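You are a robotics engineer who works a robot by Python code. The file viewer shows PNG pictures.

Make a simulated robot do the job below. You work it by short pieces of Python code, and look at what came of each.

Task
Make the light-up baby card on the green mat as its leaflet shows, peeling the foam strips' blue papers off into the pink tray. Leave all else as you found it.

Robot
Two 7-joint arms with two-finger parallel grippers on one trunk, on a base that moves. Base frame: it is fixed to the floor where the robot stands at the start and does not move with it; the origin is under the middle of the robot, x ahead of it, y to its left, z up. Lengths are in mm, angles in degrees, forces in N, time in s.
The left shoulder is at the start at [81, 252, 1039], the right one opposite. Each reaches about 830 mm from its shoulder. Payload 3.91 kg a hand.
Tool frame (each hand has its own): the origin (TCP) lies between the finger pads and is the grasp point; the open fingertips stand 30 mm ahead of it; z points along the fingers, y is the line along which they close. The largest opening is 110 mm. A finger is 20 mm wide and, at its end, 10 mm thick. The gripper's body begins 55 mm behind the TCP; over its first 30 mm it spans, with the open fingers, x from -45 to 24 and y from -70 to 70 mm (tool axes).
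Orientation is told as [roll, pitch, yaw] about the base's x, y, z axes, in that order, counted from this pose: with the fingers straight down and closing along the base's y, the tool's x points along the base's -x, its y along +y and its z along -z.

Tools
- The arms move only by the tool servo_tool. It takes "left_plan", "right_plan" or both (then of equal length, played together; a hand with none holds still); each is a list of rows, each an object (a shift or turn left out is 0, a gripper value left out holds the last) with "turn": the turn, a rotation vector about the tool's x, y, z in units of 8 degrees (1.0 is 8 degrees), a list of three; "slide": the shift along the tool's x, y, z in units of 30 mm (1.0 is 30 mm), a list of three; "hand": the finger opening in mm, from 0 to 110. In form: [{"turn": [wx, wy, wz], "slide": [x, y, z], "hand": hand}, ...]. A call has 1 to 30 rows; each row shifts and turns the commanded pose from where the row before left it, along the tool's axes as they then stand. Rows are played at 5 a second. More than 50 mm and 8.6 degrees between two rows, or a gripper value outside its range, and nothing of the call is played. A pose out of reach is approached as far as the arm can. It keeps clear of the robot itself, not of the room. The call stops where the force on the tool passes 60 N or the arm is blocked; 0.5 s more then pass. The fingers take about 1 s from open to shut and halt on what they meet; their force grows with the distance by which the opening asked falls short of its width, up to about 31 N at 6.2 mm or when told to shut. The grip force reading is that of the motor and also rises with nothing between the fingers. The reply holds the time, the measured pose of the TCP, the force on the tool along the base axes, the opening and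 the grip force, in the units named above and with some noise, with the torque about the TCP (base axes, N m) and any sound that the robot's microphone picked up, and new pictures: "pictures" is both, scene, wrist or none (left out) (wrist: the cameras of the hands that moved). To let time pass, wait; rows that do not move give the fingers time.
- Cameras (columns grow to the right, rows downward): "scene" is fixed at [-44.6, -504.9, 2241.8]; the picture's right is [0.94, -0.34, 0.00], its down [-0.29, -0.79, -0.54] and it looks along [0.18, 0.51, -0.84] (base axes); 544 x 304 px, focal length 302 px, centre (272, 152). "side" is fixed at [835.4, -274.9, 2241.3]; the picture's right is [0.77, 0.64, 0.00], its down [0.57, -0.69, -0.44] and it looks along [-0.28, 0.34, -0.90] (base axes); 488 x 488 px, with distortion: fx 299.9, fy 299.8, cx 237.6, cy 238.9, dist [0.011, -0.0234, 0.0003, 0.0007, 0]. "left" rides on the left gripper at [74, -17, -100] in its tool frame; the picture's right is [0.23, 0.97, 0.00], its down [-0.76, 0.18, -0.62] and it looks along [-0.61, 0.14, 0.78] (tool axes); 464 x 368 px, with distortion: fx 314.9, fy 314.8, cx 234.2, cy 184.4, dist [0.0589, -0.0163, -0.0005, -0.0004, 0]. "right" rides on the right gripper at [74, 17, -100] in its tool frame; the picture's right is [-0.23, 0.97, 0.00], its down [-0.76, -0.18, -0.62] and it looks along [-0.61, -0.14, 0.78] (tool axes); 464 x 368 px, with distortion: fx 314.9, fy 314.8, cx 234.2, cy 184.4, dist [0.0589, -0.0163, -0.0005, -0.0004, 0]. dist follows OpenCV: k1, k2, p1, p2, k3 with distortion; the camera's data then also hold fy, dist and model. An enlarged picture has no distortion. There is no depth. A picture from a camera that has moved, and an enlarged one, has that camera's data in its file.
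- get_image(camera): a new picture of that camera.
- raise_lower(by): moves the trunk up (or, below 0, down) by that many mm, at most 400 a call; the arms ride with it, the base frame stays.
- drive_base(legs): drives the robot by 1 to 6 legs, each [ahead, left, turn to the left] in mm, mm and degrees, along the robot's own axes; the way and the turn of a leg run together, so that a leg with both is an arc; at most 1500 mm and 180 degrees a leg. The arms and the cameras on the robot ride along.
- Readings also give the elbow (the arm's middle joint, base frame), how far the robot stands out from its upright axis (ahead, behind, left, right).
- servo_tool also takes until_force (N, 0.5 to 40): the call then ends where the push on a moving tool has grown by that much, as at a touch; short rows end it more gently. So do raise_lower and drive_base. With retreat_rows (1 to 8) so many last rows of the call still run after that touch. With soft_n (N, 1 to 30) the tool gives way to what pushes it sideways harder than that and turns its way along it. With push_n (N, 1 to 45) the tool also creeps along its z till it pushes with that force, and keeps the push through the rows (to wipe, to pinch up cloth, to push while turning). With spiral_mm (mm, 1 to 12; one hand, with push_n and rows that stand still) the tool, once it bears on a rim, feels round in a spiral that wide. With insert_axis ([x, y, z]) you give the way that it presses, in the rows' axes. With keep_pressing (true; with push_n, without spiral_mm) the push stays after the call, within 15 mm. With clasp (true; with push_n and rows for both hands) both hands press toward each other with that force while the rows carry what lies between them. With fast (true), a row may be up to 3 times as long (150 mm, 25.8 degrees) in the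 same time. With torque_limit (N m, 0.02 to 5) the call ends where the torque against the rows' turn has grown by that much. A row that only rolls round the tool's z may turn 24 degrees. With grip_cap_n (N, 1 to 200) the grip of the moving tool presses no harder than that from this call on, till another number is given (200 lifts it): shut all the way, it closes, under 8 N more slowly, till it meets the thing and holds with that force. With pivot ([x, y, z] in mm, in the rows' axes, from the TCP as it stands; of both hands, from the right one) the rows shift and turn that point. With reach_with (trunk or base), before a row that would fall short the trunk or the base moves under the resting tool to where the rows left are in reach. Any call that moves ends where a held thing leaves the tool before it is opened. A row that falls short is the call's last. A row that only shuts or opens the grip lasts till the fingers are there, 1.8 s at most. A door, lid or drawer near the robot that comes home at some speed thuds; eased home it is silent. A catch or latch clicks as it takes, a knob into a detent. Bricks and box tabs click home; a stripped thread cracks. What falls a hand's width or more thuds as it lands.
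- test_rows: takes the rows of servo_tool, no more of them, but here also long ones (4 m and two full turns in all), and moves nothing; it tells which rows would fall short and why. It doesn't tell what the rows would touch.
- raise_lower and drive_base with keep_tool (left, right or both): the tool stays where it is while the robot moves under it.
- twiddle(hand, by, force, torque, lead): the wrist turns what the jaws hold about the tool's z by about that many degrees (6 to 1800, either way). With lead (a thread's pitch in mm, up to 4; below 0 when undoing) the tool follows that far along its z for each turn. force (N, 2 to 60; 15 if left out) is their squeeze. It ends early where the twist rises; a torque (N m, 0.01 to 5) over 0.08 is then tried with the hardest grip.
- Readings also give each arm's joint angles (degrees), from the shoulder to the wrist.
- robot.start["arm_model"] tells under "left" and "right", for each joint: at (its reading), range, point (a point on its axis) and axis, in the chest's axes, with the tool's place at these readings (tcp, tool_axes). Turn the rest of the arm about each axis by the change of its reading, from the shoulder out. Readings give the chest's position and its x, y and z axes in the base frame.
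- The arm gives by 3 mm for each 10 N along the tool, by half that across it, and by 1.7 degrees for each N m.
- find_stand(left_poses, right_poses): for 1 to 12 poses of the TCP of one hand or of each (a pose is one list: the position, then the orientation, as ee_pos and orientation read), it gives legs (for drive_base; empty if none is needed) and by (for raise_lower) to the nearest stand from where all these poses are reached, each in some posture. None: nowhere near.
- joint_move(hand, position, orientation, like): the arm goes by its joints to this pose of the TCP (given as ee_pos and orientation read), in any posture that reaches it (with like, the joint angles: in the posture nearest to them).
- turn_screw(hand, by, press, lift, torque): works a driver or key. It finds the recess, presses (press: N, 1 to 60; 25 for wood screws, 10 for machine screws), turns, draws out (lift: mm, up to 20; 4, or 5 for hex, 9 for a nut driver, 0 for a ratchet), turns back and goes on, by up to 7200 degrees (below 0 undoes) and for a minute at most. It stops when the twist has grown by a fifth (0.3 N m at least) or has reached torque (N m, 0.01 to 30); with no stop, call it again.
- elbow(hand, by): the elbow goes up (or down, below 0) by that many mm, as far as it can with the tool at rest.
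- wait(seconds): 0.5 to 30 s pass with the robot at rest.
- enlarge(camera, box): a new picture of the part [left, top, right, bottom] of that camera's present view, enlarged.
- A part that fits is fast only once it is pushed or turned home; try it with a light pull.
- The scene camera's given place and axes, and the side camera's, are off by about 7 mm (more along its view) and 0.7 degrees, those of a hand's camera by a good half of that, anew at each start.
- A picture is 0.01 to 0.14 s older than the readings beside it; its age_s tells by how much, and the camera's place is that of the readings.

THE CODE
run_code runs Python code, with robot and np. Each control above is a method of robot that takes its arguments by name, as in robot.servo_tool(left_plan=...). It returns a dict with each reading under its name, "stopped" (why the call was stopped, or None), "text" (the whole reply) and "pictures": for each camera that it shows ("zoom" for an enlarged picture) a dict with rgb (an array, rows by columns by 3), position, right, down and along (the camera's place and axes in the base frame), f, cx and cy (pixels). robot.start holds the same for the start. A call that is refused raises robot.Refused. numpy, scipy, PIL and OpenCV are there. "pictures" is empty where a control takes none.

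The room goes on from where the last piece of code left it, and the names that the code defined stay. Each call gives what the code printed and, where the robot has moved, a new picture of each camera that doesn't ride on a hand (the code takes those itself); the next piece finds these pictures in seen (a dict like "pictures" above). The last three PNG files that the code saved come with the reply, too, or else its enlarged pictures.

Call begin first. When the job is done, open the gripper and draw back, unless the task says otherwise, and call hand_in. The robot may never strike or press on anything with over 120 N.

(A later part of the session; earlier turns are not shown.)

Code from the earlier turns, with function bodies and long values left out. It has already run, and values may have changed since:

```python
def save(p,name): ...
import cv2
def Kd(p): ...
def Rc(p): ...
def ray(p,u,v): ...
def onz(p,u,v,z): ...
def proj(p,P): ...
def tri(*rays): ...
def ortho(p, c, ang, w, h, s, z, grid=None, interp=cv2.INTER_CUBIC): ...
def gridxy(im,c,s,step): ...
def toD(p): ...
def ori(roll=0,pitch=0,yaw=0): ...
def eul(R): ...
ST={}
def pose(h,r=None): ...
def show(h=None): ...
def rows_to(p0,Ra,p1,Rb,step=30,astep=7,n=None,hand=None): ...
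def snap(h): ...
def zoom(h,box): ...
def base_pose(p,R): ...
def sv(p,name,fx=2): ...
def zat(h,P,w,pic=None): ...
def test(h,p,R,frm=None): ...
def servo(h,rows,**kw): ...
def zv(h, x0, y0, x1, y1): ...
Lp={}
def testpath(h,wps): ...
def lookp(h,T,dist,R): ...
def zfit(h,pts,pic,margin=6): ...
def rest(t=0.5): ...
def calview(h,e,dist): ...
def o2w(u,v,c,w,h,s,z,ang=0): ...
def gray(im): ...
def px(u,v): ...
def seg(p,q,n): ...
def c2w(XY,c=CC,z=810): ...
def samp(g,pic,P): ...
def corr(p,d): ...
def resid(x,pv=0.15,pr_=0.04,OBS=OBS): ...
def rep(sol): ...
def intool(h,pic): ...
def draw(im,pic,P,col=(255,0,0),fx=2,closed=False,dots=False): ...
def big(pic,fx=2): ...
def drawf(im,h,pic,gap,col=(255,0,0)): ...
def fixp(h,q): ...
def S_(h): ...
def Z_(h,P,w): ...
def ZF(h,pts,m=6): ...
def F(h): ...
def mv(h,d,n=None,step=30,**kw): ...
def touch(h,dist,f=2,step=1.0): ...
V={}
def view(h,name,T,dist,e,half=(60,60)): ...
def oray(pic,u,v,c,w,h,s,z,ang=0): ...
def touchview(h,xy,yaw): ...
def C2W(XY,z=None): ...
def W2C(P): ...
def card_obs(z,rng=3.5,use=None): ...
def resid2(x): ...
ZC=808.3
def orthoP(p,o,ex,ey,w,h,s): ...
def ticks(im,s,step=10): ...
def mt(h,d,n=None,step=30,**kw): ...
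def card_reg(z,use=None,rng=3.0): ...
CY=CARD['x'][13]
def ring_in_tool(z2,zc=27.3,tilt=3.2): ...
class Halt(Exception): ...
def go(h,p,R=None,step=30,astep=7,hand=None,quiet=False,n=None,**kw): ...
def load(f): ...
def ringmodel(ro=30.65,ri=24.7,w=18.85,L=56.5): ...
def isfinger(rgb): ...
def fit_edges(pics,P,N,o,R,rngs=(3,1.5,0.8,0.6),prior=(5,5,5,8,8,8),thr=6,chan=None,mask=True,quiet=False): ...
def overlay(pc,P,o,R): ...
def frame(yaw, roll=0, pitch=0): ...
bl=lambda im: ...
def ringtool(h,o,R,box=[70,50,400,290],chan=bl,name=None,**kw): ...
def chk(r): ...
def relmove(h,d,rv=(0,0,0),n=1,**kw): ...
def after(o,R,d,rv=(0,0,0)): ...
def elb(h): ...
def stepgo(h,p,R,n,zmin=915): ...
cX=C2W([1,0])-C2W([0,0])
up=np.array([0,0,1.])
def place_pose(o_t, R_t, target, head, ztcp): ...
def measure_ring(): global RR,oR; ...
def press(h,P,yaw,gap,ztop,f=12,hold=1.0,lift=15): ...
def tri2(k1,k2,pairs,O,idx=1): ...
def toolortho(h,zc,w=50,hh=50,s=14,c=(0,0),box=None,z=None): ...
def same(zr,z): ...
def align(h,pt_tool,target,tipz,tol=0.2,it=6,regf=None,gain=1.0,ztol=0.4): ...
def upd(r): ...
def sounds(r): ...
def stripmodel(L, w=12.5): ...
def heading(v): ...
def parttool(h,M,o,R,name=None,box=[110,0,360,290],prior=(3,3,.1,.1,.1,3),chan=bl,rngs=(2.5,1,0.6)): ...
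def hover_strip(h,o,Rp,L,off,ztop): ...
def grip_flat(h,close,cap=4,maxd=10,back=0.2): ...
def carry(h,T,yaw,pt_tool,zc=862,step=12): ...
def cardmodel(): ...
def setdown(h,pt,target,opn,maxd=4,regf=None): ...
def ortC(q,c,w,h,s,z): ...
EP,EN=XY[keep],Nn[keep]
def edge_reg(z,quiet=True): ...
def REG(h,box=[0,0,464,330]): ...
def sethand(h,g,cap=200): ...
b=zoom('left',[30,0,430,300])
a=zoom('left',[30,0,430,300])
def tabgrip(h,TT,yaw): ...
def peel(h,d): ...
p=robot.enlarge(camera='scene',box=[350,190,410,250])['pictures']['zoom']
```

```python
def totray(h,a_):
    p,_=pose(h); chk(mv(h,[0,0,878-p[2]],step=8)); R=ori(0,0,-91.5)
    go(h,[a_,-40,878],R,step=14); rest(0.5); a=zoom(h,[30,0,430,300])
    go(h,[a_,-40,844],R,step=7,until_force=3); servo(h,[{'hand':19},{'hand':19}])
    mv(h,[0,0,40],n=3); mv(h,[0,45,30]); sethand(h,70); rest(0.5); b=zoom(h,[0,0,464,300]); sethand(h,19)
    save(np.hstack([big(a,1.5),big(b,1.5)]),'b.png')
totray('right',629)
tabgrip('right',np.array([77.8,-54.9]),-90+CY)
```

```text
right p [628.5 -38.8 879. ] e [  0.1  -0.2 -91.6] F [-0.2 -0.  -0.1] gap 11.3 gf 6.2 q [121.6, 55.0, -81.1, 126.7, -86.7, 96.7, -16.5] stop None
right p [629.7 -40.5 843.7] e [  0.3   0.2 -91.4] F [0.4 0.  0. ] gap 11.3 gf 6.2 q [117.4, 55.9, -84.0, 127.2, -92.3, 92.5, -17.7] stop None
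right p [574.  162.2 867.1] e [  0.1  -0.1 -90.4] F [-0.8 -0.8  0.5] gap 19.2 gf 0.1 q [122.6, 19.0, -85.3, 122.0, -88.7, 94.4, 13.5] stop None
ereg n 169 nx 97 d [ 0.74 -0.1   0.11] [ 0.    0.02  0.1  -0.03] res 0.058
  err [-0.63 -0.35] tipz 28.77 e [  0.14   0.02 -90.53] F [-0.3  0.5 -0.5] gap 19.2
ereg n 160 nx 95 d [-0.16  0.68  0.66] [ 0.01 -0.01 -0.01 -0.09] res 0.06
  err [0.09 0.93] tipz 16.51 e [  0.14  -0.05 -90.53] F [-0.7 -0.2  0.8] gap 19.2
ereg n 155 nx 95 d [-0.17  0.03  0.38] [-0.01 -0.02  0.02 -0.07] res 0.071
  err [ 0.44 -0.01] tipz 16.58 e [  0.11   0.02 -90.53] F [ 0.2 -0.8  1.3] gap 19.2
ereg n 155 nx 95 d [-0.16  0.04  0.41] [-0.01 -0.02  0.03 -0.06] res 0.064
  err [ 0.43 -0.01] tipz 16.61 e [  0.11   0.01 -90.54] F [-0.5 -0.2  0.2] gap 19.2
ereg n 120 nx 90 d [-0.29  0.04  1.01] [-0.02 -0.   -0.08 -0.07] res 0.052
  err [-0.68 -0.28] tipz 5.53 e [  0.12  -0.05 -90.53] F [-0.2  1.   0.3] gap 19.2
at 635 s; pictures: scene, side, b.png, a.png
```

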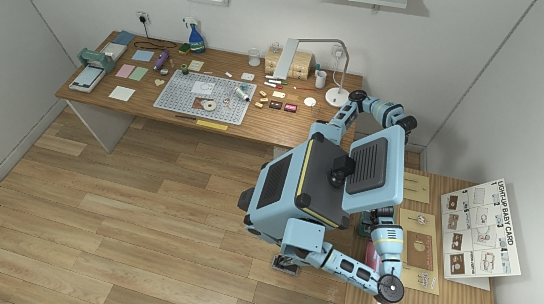

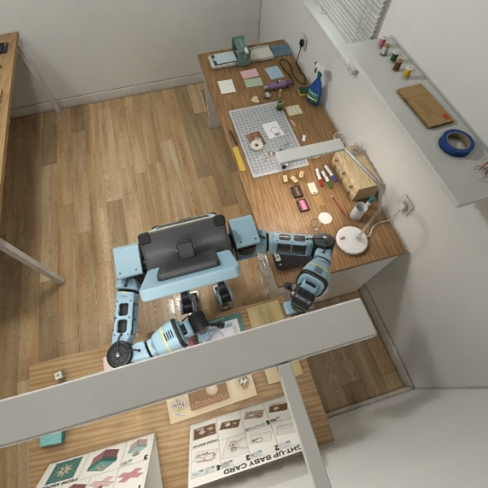

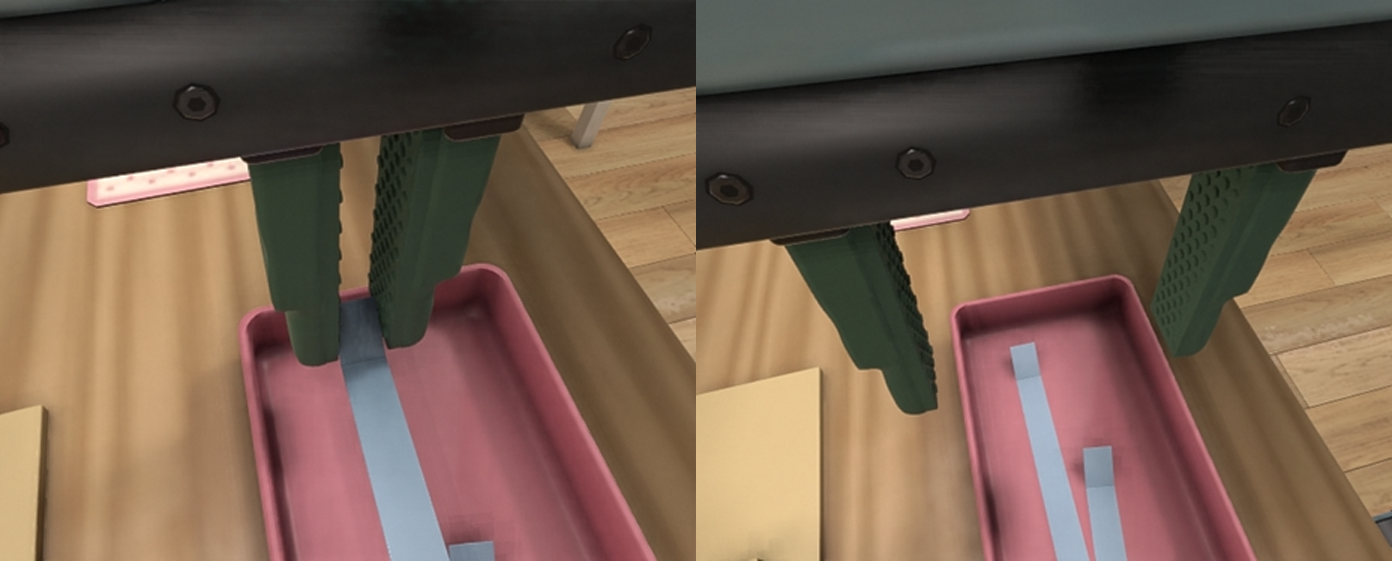

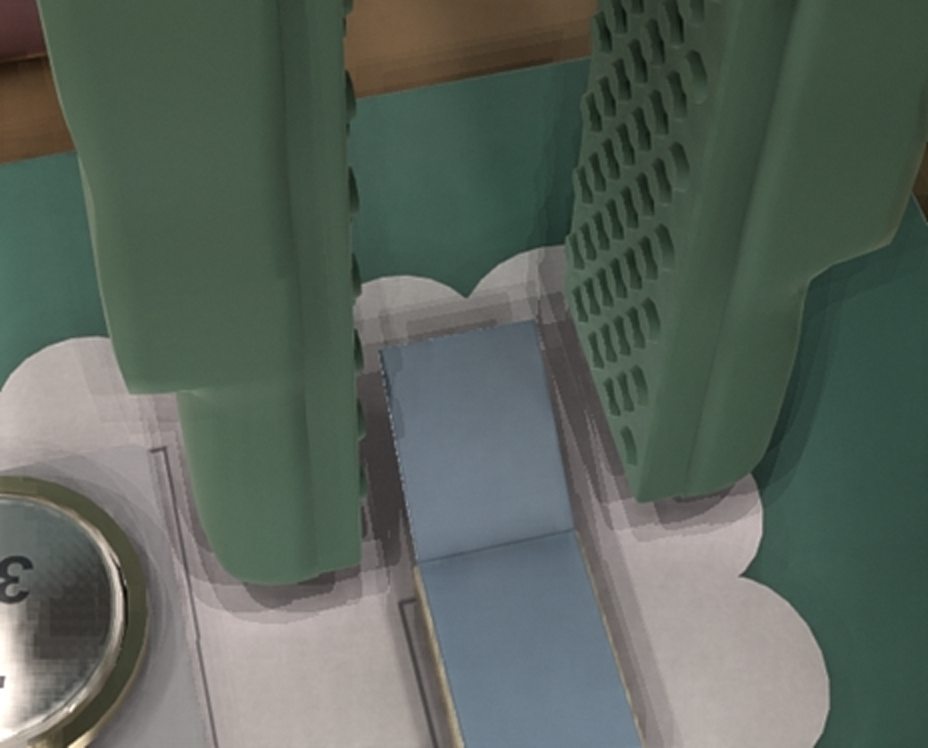

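```python
peel('right',-cX)
chk(mv('right',[0,0,15],n=3)); rest(0.5); sv(zoom('right',[60,0,400,280]),'b.png')
```

```text
right p [576.6 161.6 842.1] e [  0.1   0.  -90.4] F [-0.2  0.6  0.2] gap 11.8 gf 3.1 q [120.3, 19.3, -87.5, 122.2, -92.1, 92.9, 13.2] stop None
[ 0.4 -0.4 -0.7] 11.8 None
[-0.1  0.4  0.8] 11.8 None
[-0.6  0.  -0.3] 11.8 None
[ 0.2 -0.2  0.2] 11.8 None
at 643 s; pictures: scene, side, a.png, b.png
```

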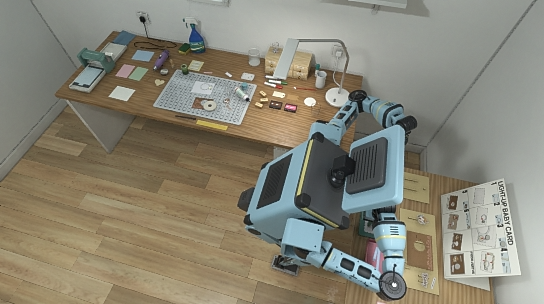

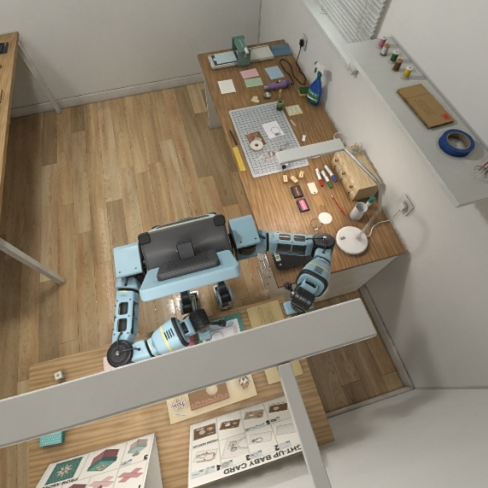

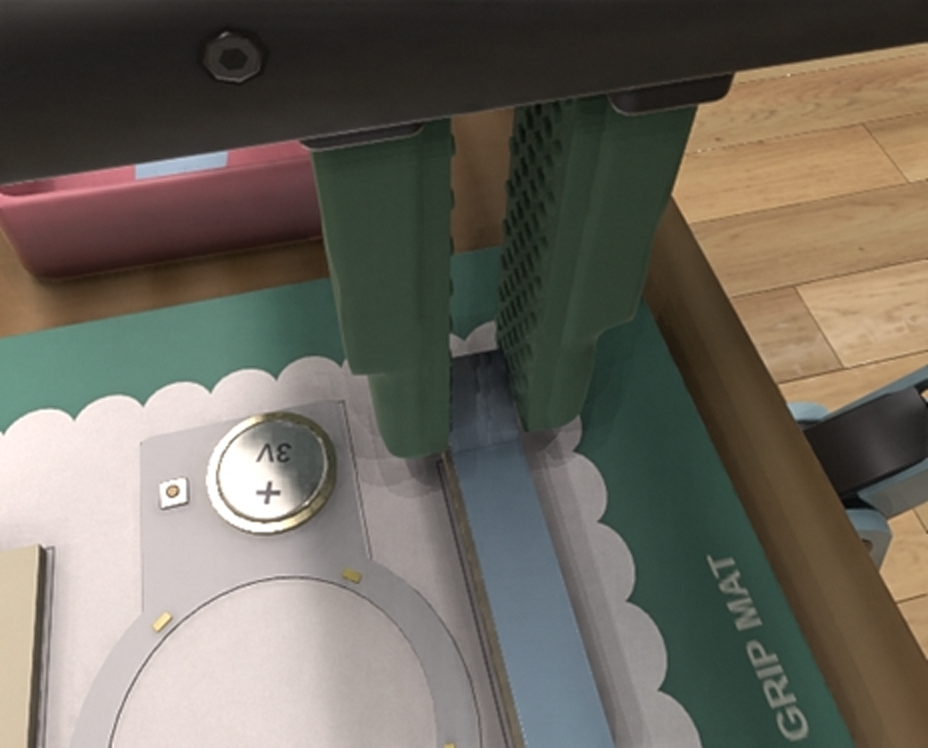

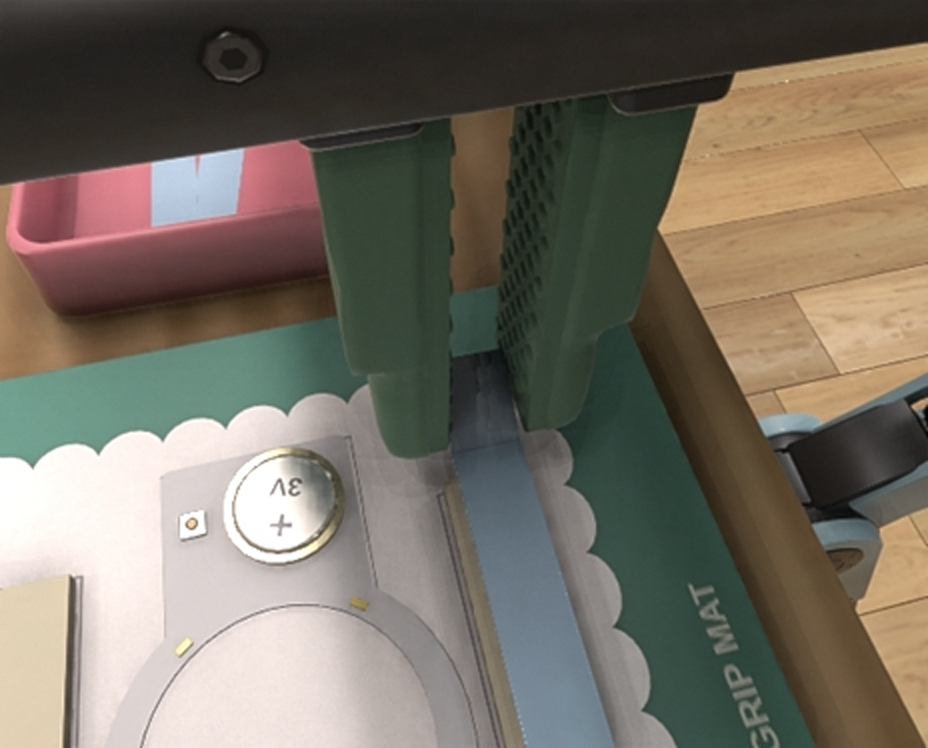

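```python
totray('right',600)
sethand('right',110)
view('right','fA',[805,125,815],270,(0,0,0),(60,88))
view('right','fB',[805,125,815],270,(0,0,-90),(60,88))
O=([805,125],210,150,3.3,815)
save(np.hstack([ticks(ortho(V[k][1],O[0],0,*O[1:]),3.3) for k in('fA','fB')]),'a.png')
```

```text
right p [599.6 -39.9 877.6] e [ -0.3   0.1 -91.4] F [-0.5 -0.6 -0.3] gap 11.8 gf 3.3 q [120.5, 57.5, -80.5, 132.5, -86.3, 96.2, -13.5] stop None
right p [601.1 -42.2 842.5] e [  0.1   0.3 -91.6] F [-0.6 -0.2  0.2] gap 11.8 gf 3.7 q [118.7, 58.1, -84.6, 133.2, -91.3, 92.4, -13.6] stop None
right p [766.4 133.7 957.2] e [0.  0.2 0.1] F [-0.2  0.6 -0.6] gap 110.0 gf 0.1 q [129.7, 15.9, -80.8, 80.7, -85.5, 101.8, -114.4] stop None
right p [813.3 165.4 959.5] e [  0.2  -0.2 -89.8] F [-0.1  0.4  0.2] gap 110.0 gf 0.0 q [131.3, 5.9, -83.0, 61.3, -87.0, 100.7, -34.1] stop None
at 663 s; pictures: scene, side, b.png, a.png
```

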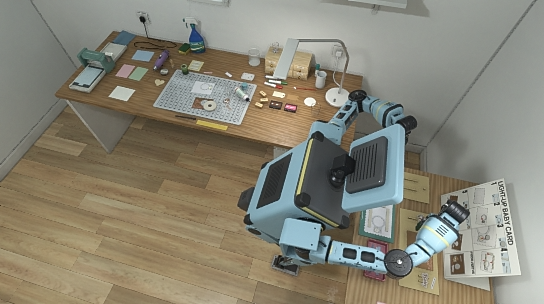

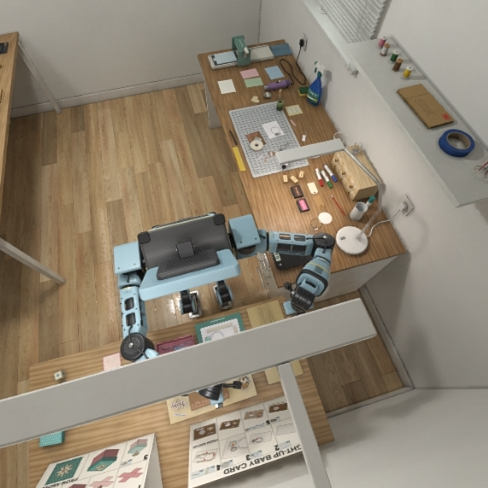

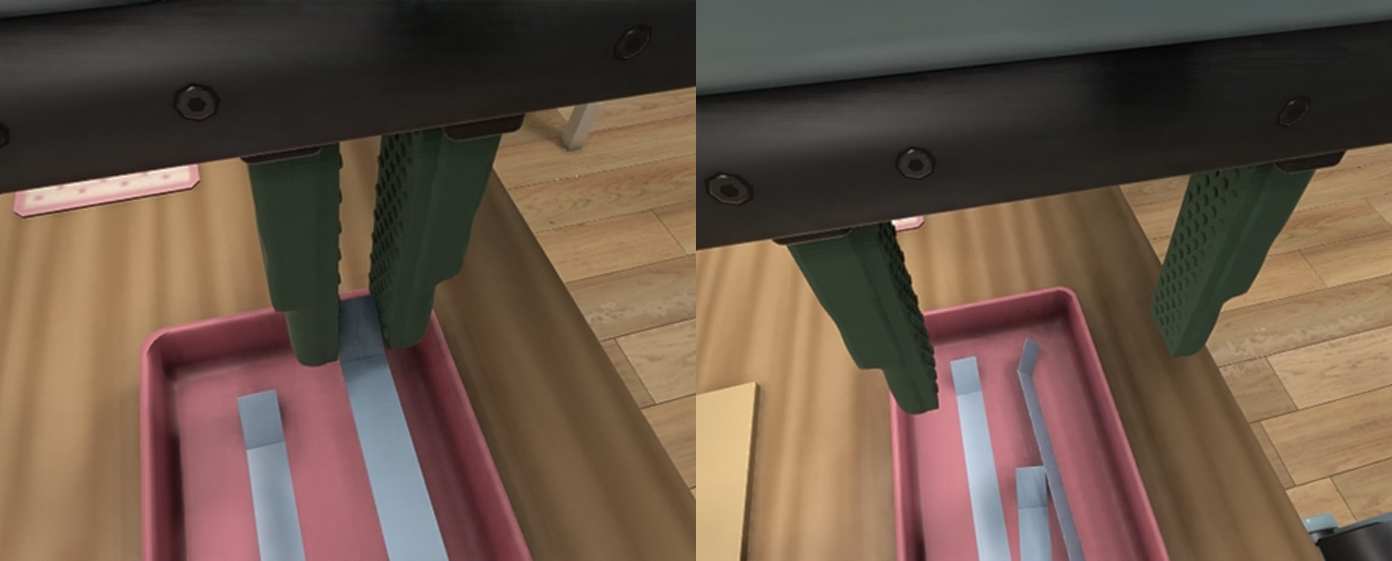

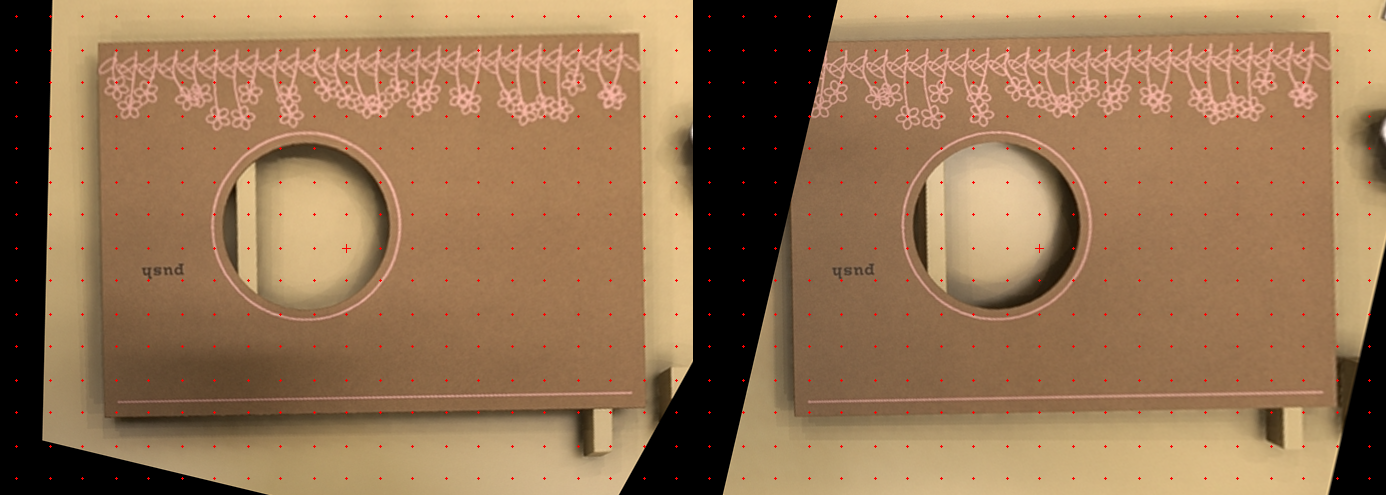

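```python
def frontmodel(W=165.1,Hh=114.3,r=25.4,hx=20.0,hy=0):
    P=[];N=[]
    for s in(-1,1):
        x=np.linspace(-W/2+3,W/2-3,60); P.append(np.stack([x,x*0+s*Hh/2],1)); N.append(np.tile([0,s],(60,1)))
        y=np.linspace(-Hh/2+3,Hh/2-3,45); P.append(np.stack([y*0+s*W/2,y],1)); N.append(np.tile([s,0],(45,1)))
    t=np.radians(np.arange(0,360,5)); n=np.stack([np.cos(t),np.sin(t)],1); P.append([hx,hy]+r*n);N.append(-n)
    P=np.vstack(P);N=np.vstack(N).astype(float); return np.c_[P,np.zeros(len(P))],np.c_[N,np.zeros(len(N))]
brown=lambda im: im[...,0]/(im[...,1]+5)*200
pics=[V['fA'][1],V['fB'][1]]
for W_,H_,r_,hx in((165.1,114.3,25.4,20),(164,113.3,25.3,20),(165.1,114.3,25.4,19.7),(165.1,114.3,25.4,20.3)):
    FM=frontmodel(W_,H_,r_,hx); fo,fR=fit_edges(pics,*FM,[812,117.5,814.5],frame(181),chan=brown,prior=(5,5,5,2,2,3)); print(fo.round(2),heading(fR[:,1]).round(2),fR[:,2].round(4))
FM=frontmodel(); fo,fR=fit_edges(pics,*FM,[812,117.5,814.5],frame(181),chan=brown,prior=(5,5,5,2,2,3))
save(np.hstack([overlay(p,FM[0],fo,fR) for p in pics]),'a.png')
```

```text
fit n [280, 230] res 0.066 v [-0.09 -0.11 -0.66 -0.08 -0.1   0.09]
[812.11 117.42 813.84] -178.91 [-0.0013 -0.0017  1.    ]
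fit n [280, 228] res 0.139 v [ 0.23  0.26  0.19 -0.55 -0.01  0.07]
[811.73 117.73 814.69] -178.93 [-0.0096 -0.0003  1.    ]
fit n [280, 229] res 0.061 v [-0.08 -0.11 -0.65 -0.08 -0.1   0.08]
[812.11 117.43 813.85] -178.92 [-0.0013 -0.0017  1.    ]
fit n [279, 229] res 0.061 v [-0.04 -0.11 -0.66 -0.08 -0.06  0.08]
[812.11 117.46 813.84] -178.92 [-0.0013 -0.0011  1.    ]
fit n [280, 230] res 0.066 v [-0.09 -0.11 -0.66 -0.08 -0.1   0.09]
at 663 s; pictures: a.png
```

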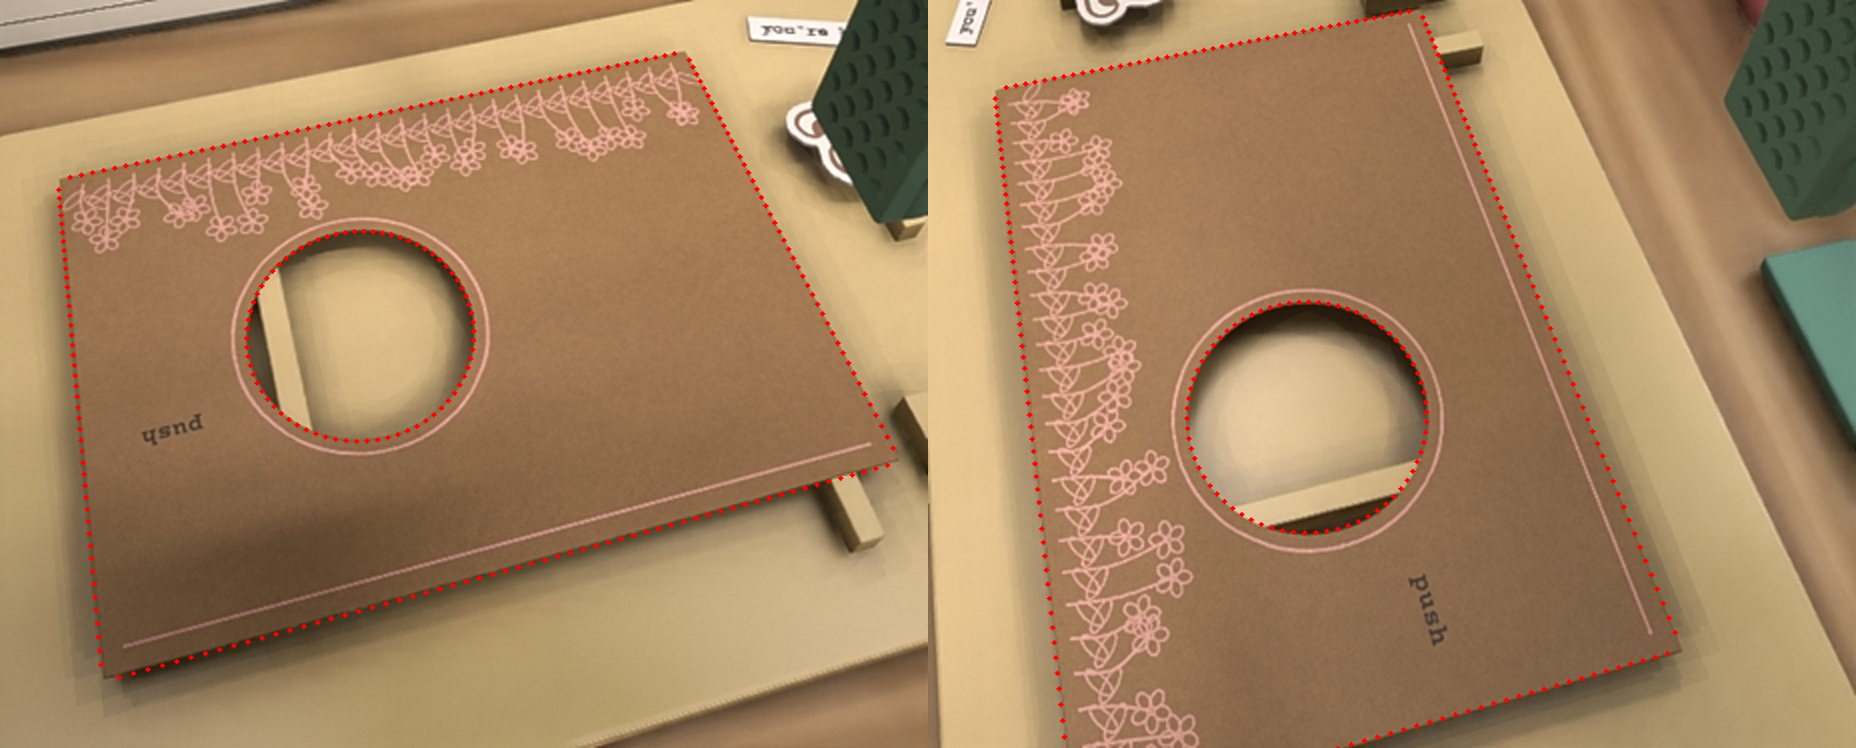

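```python
fR=frame(heading(fR[:,1])); G=fo+fR@[-42.95,0,0]; Rg=ori(0,0,heading(fR[:,1])+180); print(G,eul(Rg))
sethand('right',86)
go('right',G+[0,0,30+35],Rg); go('right',G+[0,0,30+6],Rg,step=10); rest(0.5)
def fronttool(o,R,name=None,rngs=(2.5,1,0.6),prior=(3,3,2,1,1,3)):
    z=zoom('right',[0,0,464,300]); q=intool('right',z); o,R=fit_edges([q],*FM,o,R,chan=brown,prior=prior,rngs=rngs)
    print({k:(o+R@v).round(2).tolist() for k,v in {'ctr':[0,0,0],'edge':[-82.55,0,0],'hole':[-3.35,0,0]}.items()},'yaw',np.degrees(np.arctan2(R[1,1],R[0,1])).round(2),'n',R[:,2].round(3))
    if name:
        im=overlay(q,FM[0],o,R); g=ST['right_finger_gap']/2
        for s in(-1,1): draw(im,q,[[i*10,s*(g+j*10),o[2]] for i,j in((1,0),(1,1),(-1,1),(-1,0))],(0,0,255),closed=True)
        save(im,name)
    return o,R
s=S_('right'); fo_t,fR_t=fronttool((fo-s['p'])@s['R'],s['R'].T@fR,'a.png')
```

```text
[812.9249428   74.47389344 813.83864173] [0.         0.         1.08550925]
right p [813.6  74.2 879.8] e [-0.1  0.3  0.9] F [-0.4 -0.5  1.2] gap 85.9 gf 0.0 q [123.1, 21.4, -84.7, 75.8, -91.3, 95.1, -126.7] stop None
right p [810.5  73.5 849. ] e [ 0.1 -0.3  0.9] F [ 0.5 -0.3 -0.1] gap 85.9 gf 0.0 q [120.4, 21.9, -85.8, 76.9, -93.5, 92.2, -126.1] stop None
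fit n [146] res 0.043 v [-0.02  0.49  0.01  0.37  0.29 -0.25]
{'ctr': [-1.06, 43.44, 35.02], 'edge': [-1.03, -39.12, 34.49], 'hole': [-1.06, 40.09, 35.0]} yaw 0.02 n [-0.009  0.006 -1.   ]
at 668 s; pictures: scene, side, a.png
```

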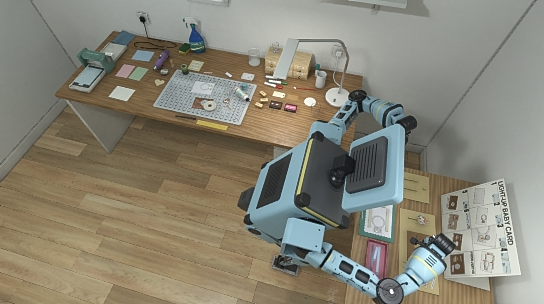

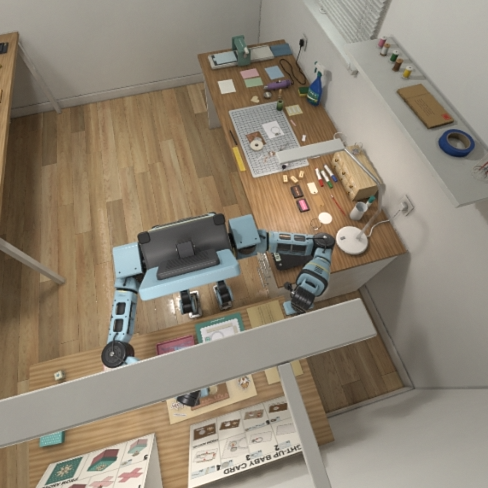

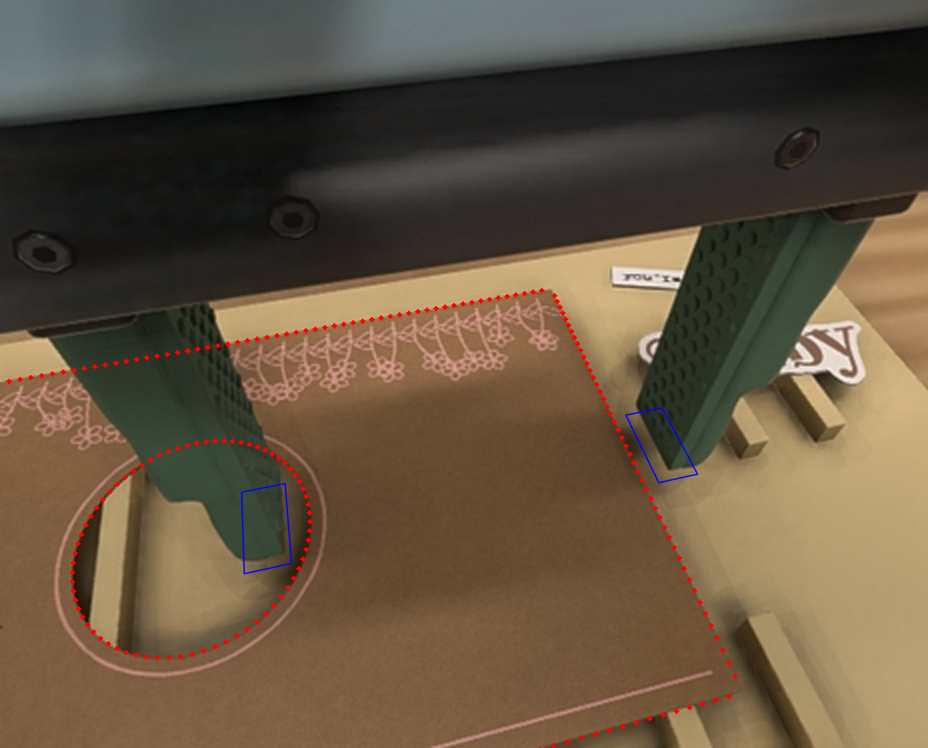

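```python
d=np.array([-1.0,0.5,8.5]); chk(mt('right',d,n=8,until_force=2)); rest(0.5); show('right')
fo_t,fR_t=fronttool(fo_t-d,fR_t)
servo('right',[{'hand':75},{'hand':75}],grip_cap_n=3); rest(0.6); show('right')
fo_t,fR_t=fronttool(fo_t,fR_t)
chk(mv('right',[0,0,8],n=4)); rest(1.5); show('right')
fo_t,fR_t=fronttool(fo_t,fR_t,'a.png')
```

```text
right p [811.8  76.2 839.3] e [ 0.1 -0.3  0.9] F [ 0.1 -0.4  1.2] gap 85.9 gf 0.0 q [119.7, 21.5, -86.2, 76.3, -94.1, 91.4, -126.4] stop None
fit n [149] res 0.054 v [-0.57  0.43  0.29 -0.    0.12 -0.04]
{'ctr': [0.36, 42.37, 26.22], 'edge': [0.44, -40.19, 25.53], 'hole': [0.37, 39.02, 26.2]} yaw 0.06 n [-0.009  0.008 -1.   ]
right p [811.8  76.1 839.4] e [ 0.1 -0.3  0.9] F [-0.   0.2 -0.6] gap 79.0 gf 3.7 q [119.7, 21.6, -86.2, 76.3, -94.1, 91.4, -126.4] stop None
fit n [141] res 0.057 v [ 0.08 -0.26 -0.02 -0.01 -0.08 -0.17]
{'ctr': [0.1, 42.45, 26.24], 'edge': [0.43, -40.11, 25.67], 'hole': [0.12, 39.1, 26.22]} yaw 0.23 n [-0.008  0.007 -1.   ]
right p [811.4  76.1 849.2] e [ 0.1 -0.3  0.9] F [0.3 0.1 0. ] gap 79.0 gf 3.4 q [120.4, 21.6, -85.8, 76.4, -93.6, 92.1, -126.4] stop None
fit n [124] res 0.045 v [-0.04 -0.09 -0.08 -0.04 -0.07 -0.  ]
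{'ctr': [0.01, 42.41, 26.32], 'edge': [0.35, -40.14, 25.84], 'hole': [0.03, 39.06, 26.3]} yaw 0.24 n [-0.008  0.006 -1.   ]
at 676 s; pictures: scene, side, a.png
```

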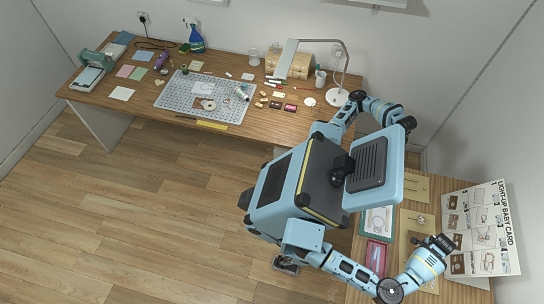

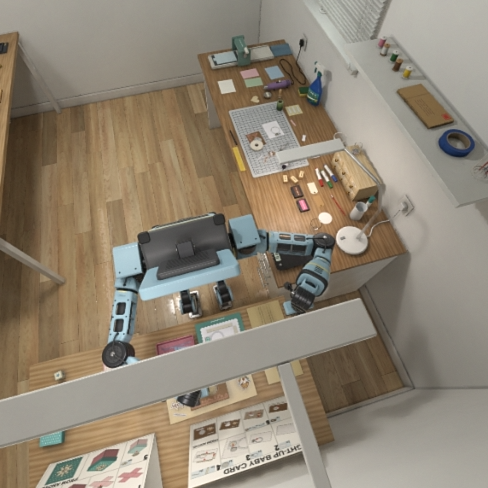

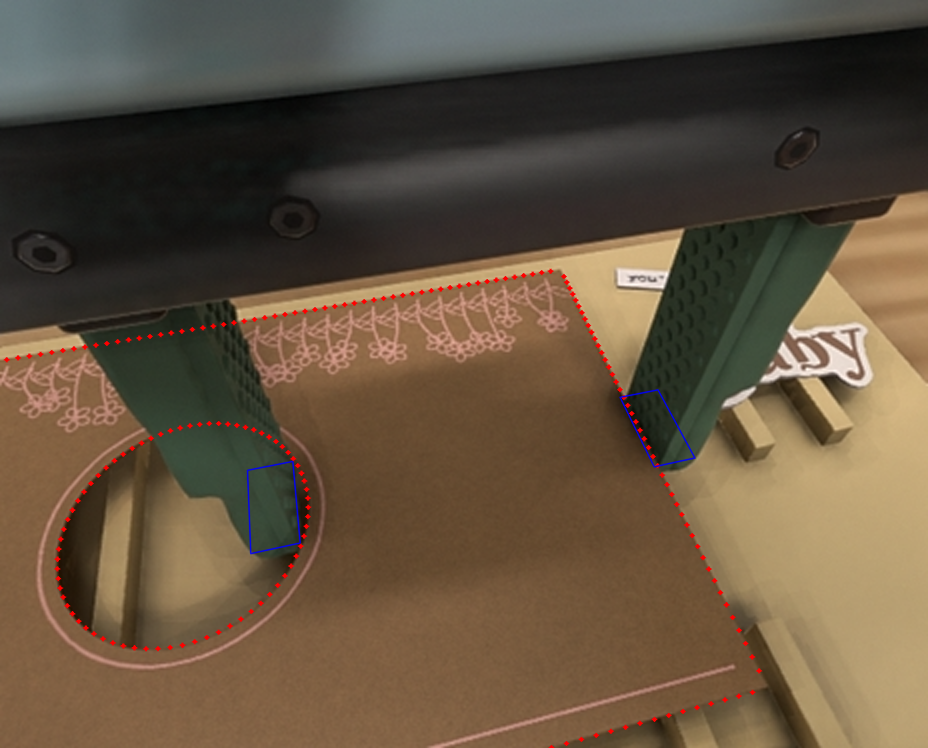

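```python
print(testpath('right',[([735,80,872],ori(0,0,0)),([735,80,872],ori(0,0,-90)),([735,120,872],ori(0,0,-179)),([618,275,860],ori(0,0,-180.4))]))
chk(mv('right',[0,0,23],n=5))
go('right',[735,80,872],ori(0,0,-10),step=8,astep=4)
go('right',[735,80,872],ori(0,0,-95),step=8,astep=4)
fo_t,fR_t=fronttool(fo_t,fR_t)
go('right',[745,130,872],ori(0,0,-180.4),step=8,astep=4); rest(0.5)
fo_t,fR_t=fronttool(fo_t,fR_t,'a.png')
```

```text
every row is in reach
right p [734.4  80.6 873.6] e [-0.  -0.1 -9.9] F [-0.6 -0.  -0.7] gap 79.0 gf 3.4 q [122.4, 28.4, -84.7, 97.6, -90.5, 95.0, -101.0] stop None
right p [734.9  78.6 871.2] e [ -0.2   0.  -94.9] F [-0.4 -0.1 -0.4] gap 79.0 gf 3.6 q [121.8, 28.3, -84.3, 97.2, -90.7, 95.2, -16.3] stop None
fit n [106] res 0.077 v [-0.73  0.1   0.33  0.16  0.04 -0.02]
{'ctr': [0.11, 41.68, 25.99], 'edge': [0.48, -40.87, 25.46], 'hole': [0.13, 38.33, 25.97]} yaw 0.26 n [-0.01   0.006 -1.   ]
right p [744.3 130.9 870.9] e [  0.1   0.1 179.5] F [-0.3  0.4  0.1] gap 79.0 gf 3.3 q [122.5, 19.6, -85.3, 90.0, -91.0, 94.4, 70.8] stop None
fit n [110] res 0.064 v [ 0.56 -0.31 -0.64 -0.03  0.08 -0.07]
{'ctr': [-0.19, 42.23, 26.64], 'edge': [0.29, -40.32, 25.98], 'hole': [-0.17, 38.88, 26.61]} yaw 0.34 n [-0.01   0.008 -1.   ]
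at 689 s; pictures: scene, side, a.png
```

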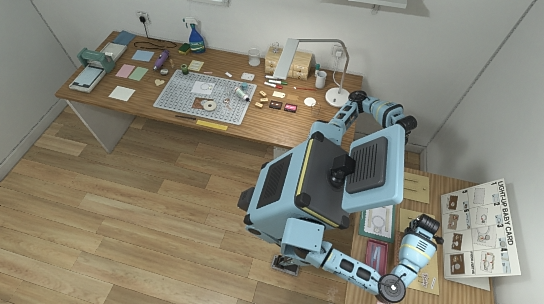

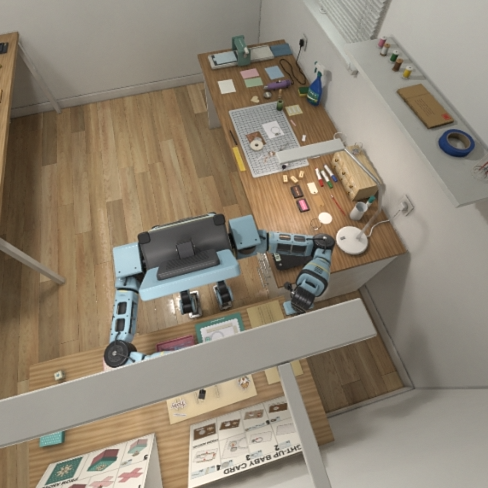

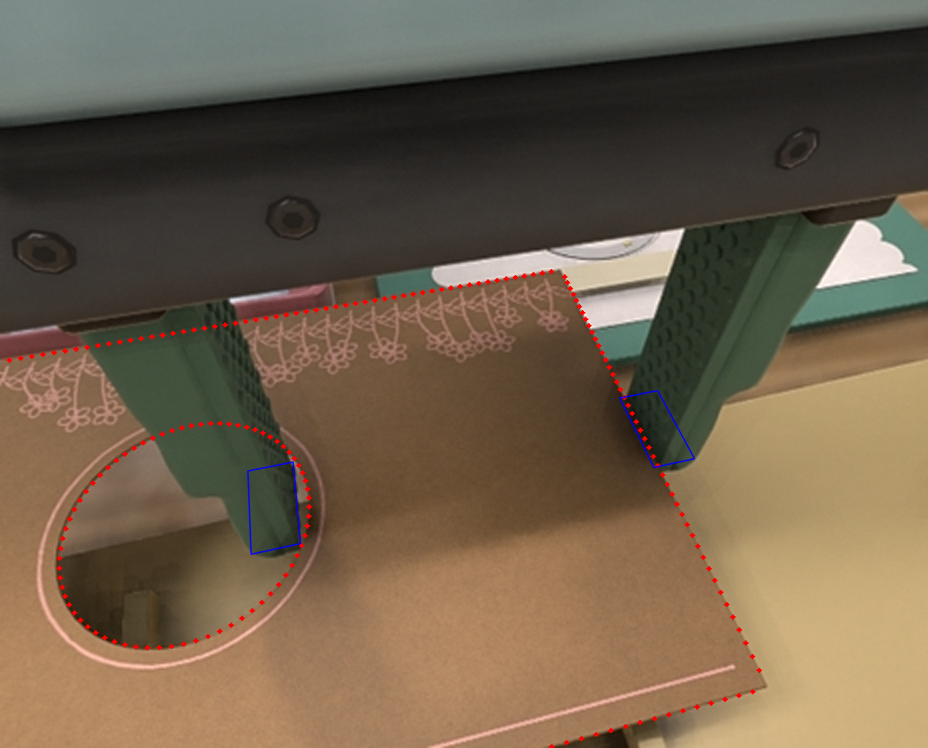

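```python
imL=big(Lp['top']); src=np.float32([[88,217],[688.5,107.5],[836.5,541.5],[202,663.5]])
sL=6; PC=np.array([6.0,-13.45])
def l2p(XY): XY=np.asarray(XY,float); return np.stack([600+(XY[...,0]-PC[0])*sL,450-(XY[...,1]-PC[1])*sL],-1)
dst=np.float32(l2p(PC+np.array([[-82.55,57.15],[82.55,57.15],[82.55,-57.15],[-82.55,-57.15]])))
Hm=cv2.getPerspectiveTransform(src,dst); LEAF=cv2.warpPerspective(imL,Hm,(1200,900),flags=cv2.INTER_CUBIC)
im=ticks(LEAF,sL)
for p_ in np.vstack([l2p(EP),l2p(FM[0][:,:2]+PC)]): cv2.circle(im,(int(round(p_[0])),int(round(p_[1]))),1,(0,0,255),-1)
save(im,'a.png')
```

```text
at 689 s; pictures: a.png
```

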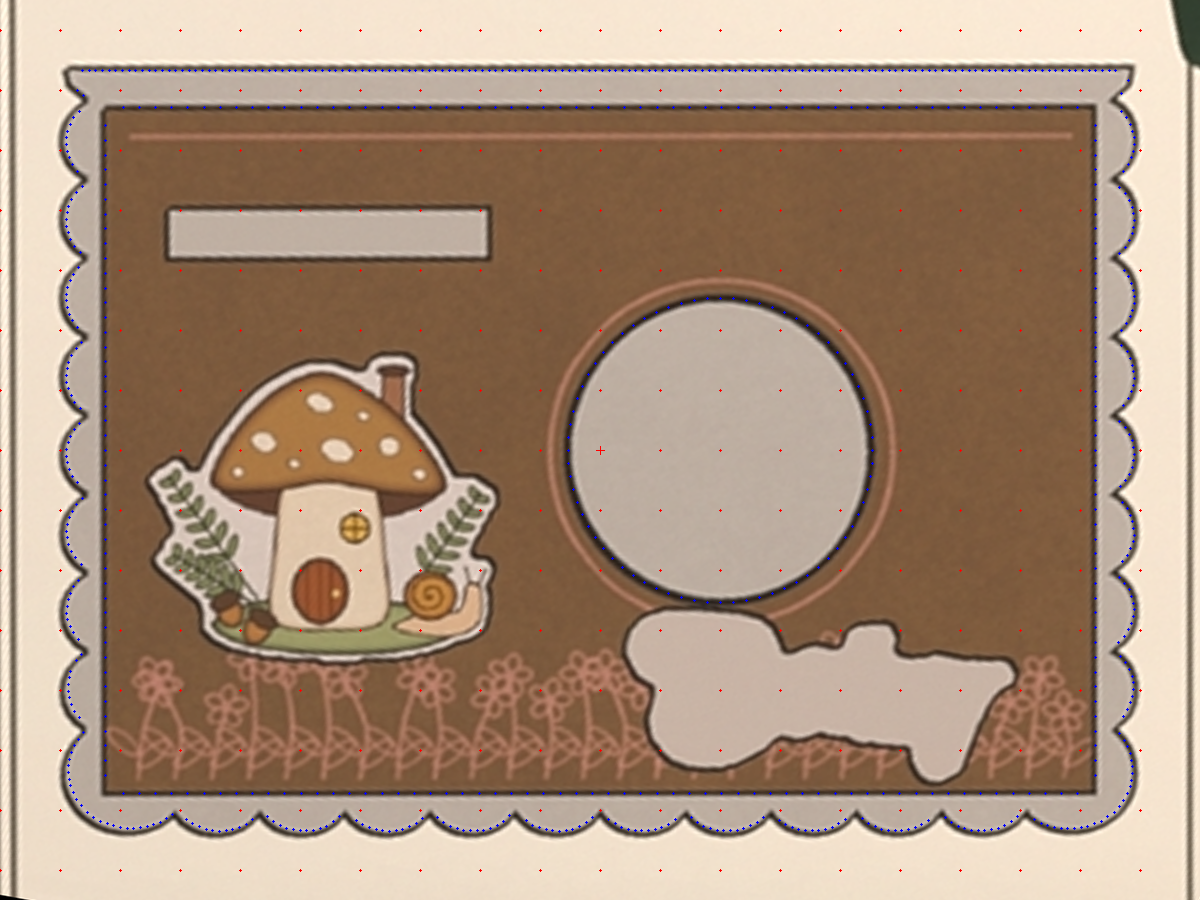

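```python
ptF=[0.1,42.6,26.3]
p,R=carry('right',C2W(PC),-180.12,ptF,zc=868,step=9)
go('right',[p[0],p[1],ZC+30+9],R,step=6); rest(0.5)
zr=REG('right'); print(W2C(zr['p']+zr['R']@ptF)-PC,eul(zr['R']))
im=big(zr); draw(im,zr,C2W(EP),dots=True); save(im,'a.png')
print(test('left',[640,440,930],ori(-15,0,-90)))
```

```text
right p [618.2 273.9 847.3] e [   0.     0.1 -179.9] F [-0.9 -0.1 -0.3] gap 79.0 gf 3.0 q [120.1, 0.1, -87.5, 96.7, -93.2, 93.0, 96.2] stop None
ereg n 24 nx 19 d [-0.38 -0.04  0.1 ] [-0.    0.02 -0.02  0.04] res 0.073
[1.30909716 0.35916157] [   0.06652978    0.12849328 -179.79093093]
left hand would fall short: row 5, 6, 7, 8 (row 5: joint 6, 7 at its end (1 is at the shoulder); short by 3.0 mm and 3.0 degrees; another posture of the arm reaches the last pose; with reach_with the robot looks for a place from which the rows are in reach)
at 696 s; pictures: scene, side, a.png
```

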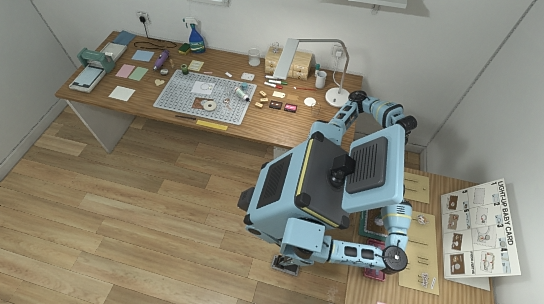

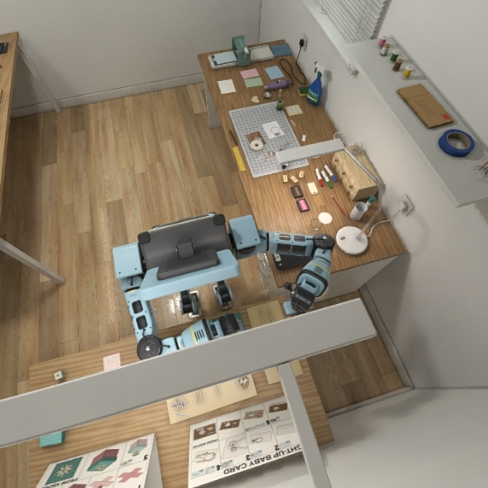

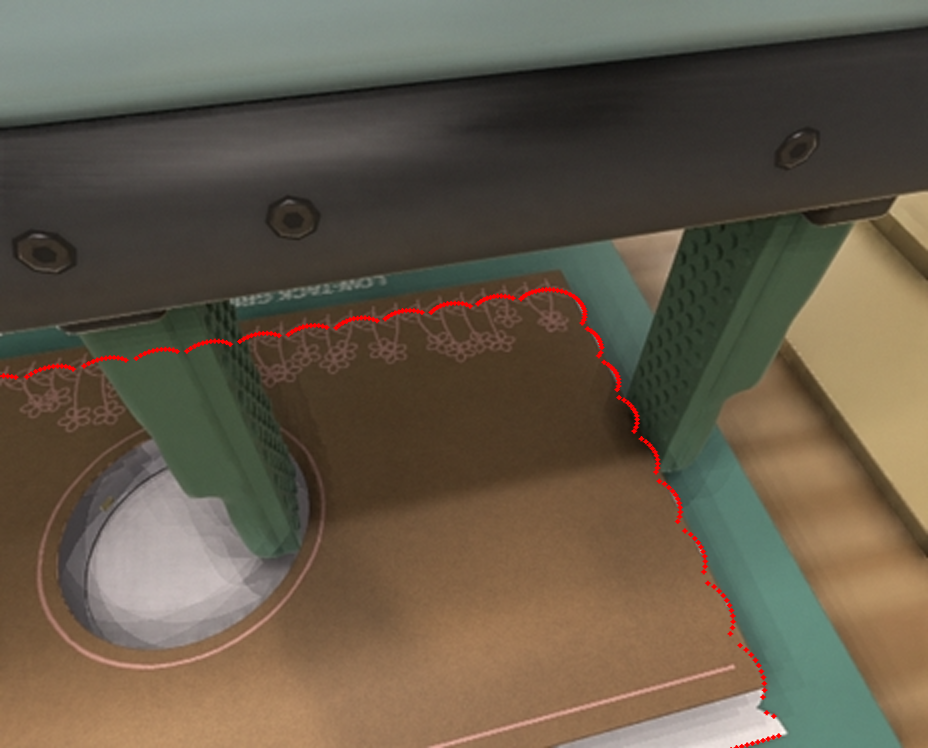

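```python
relmove('right',[0,0,0],[0,0,0.3])
zr=align('right',ptF,PC,3.5,tol=0.5,it=6,gain=0.65,ztol=0.8)
fo_t,fR_t=fronttool(fo_t,fR_t,rngs=(1,0.6))
im=big(zr); draw(im,zr,C2W(EP),dots=True); save(im,'a.png')
```

```text
ereg n 13 nx 7 d [ 0.2  -0.31 -0.16] [0.01 0.01 0.01 0.03] res 0.04
  err [ 0.69 -0.19] tipz 8.6 e [  0.07   0.18 179.67] F [ 1.  -0.2  0.1] gap 79.0
ereg n 74 nx 66 d [ 0.58 -0.93  0.12] [ 0.05  0.07 -0.06  0.02] res 0.08
  err [ 0.7  -0.09] tipz 4.84 e [  0.02   0.18 179.74] F [0.5 0.7 0. ] gap 79.0
ereg n 54 nx 47 d [-0.38 -0.78  0.23] [ 0.    0.04 -0.03  0.  ] res 0.051
  err [-0.45 -0.37] tipz 2.54 e [  0.03   0.13 179.74] F [0.3 0.1 0.3] gap 79.0
ereg n 63 nx 56 d [-0.53 -0.61  0.38] [ 0.01  0.08 -0.19  0.05] res 0.081
  err [-0.31 -0.3 ] tipz 3.68 e [ -0.05   0.17 179.75] F [-0.4 -0.3 -1.5] gap 79.0
fit n [87] res 0.039 v [ 0.11  0.21  0.05 -0.22 -0.08  0.28]
{'ctr': [0.02, 42.35, 26.59], 'edge': [0.09, -40.21, 26.06], 'hole': [0.02, 39.0, 26.56]} yaw 0.05 n [-0.006  0.006 -1.   ]
at 700 s; pictures: scene, side, a.png
```

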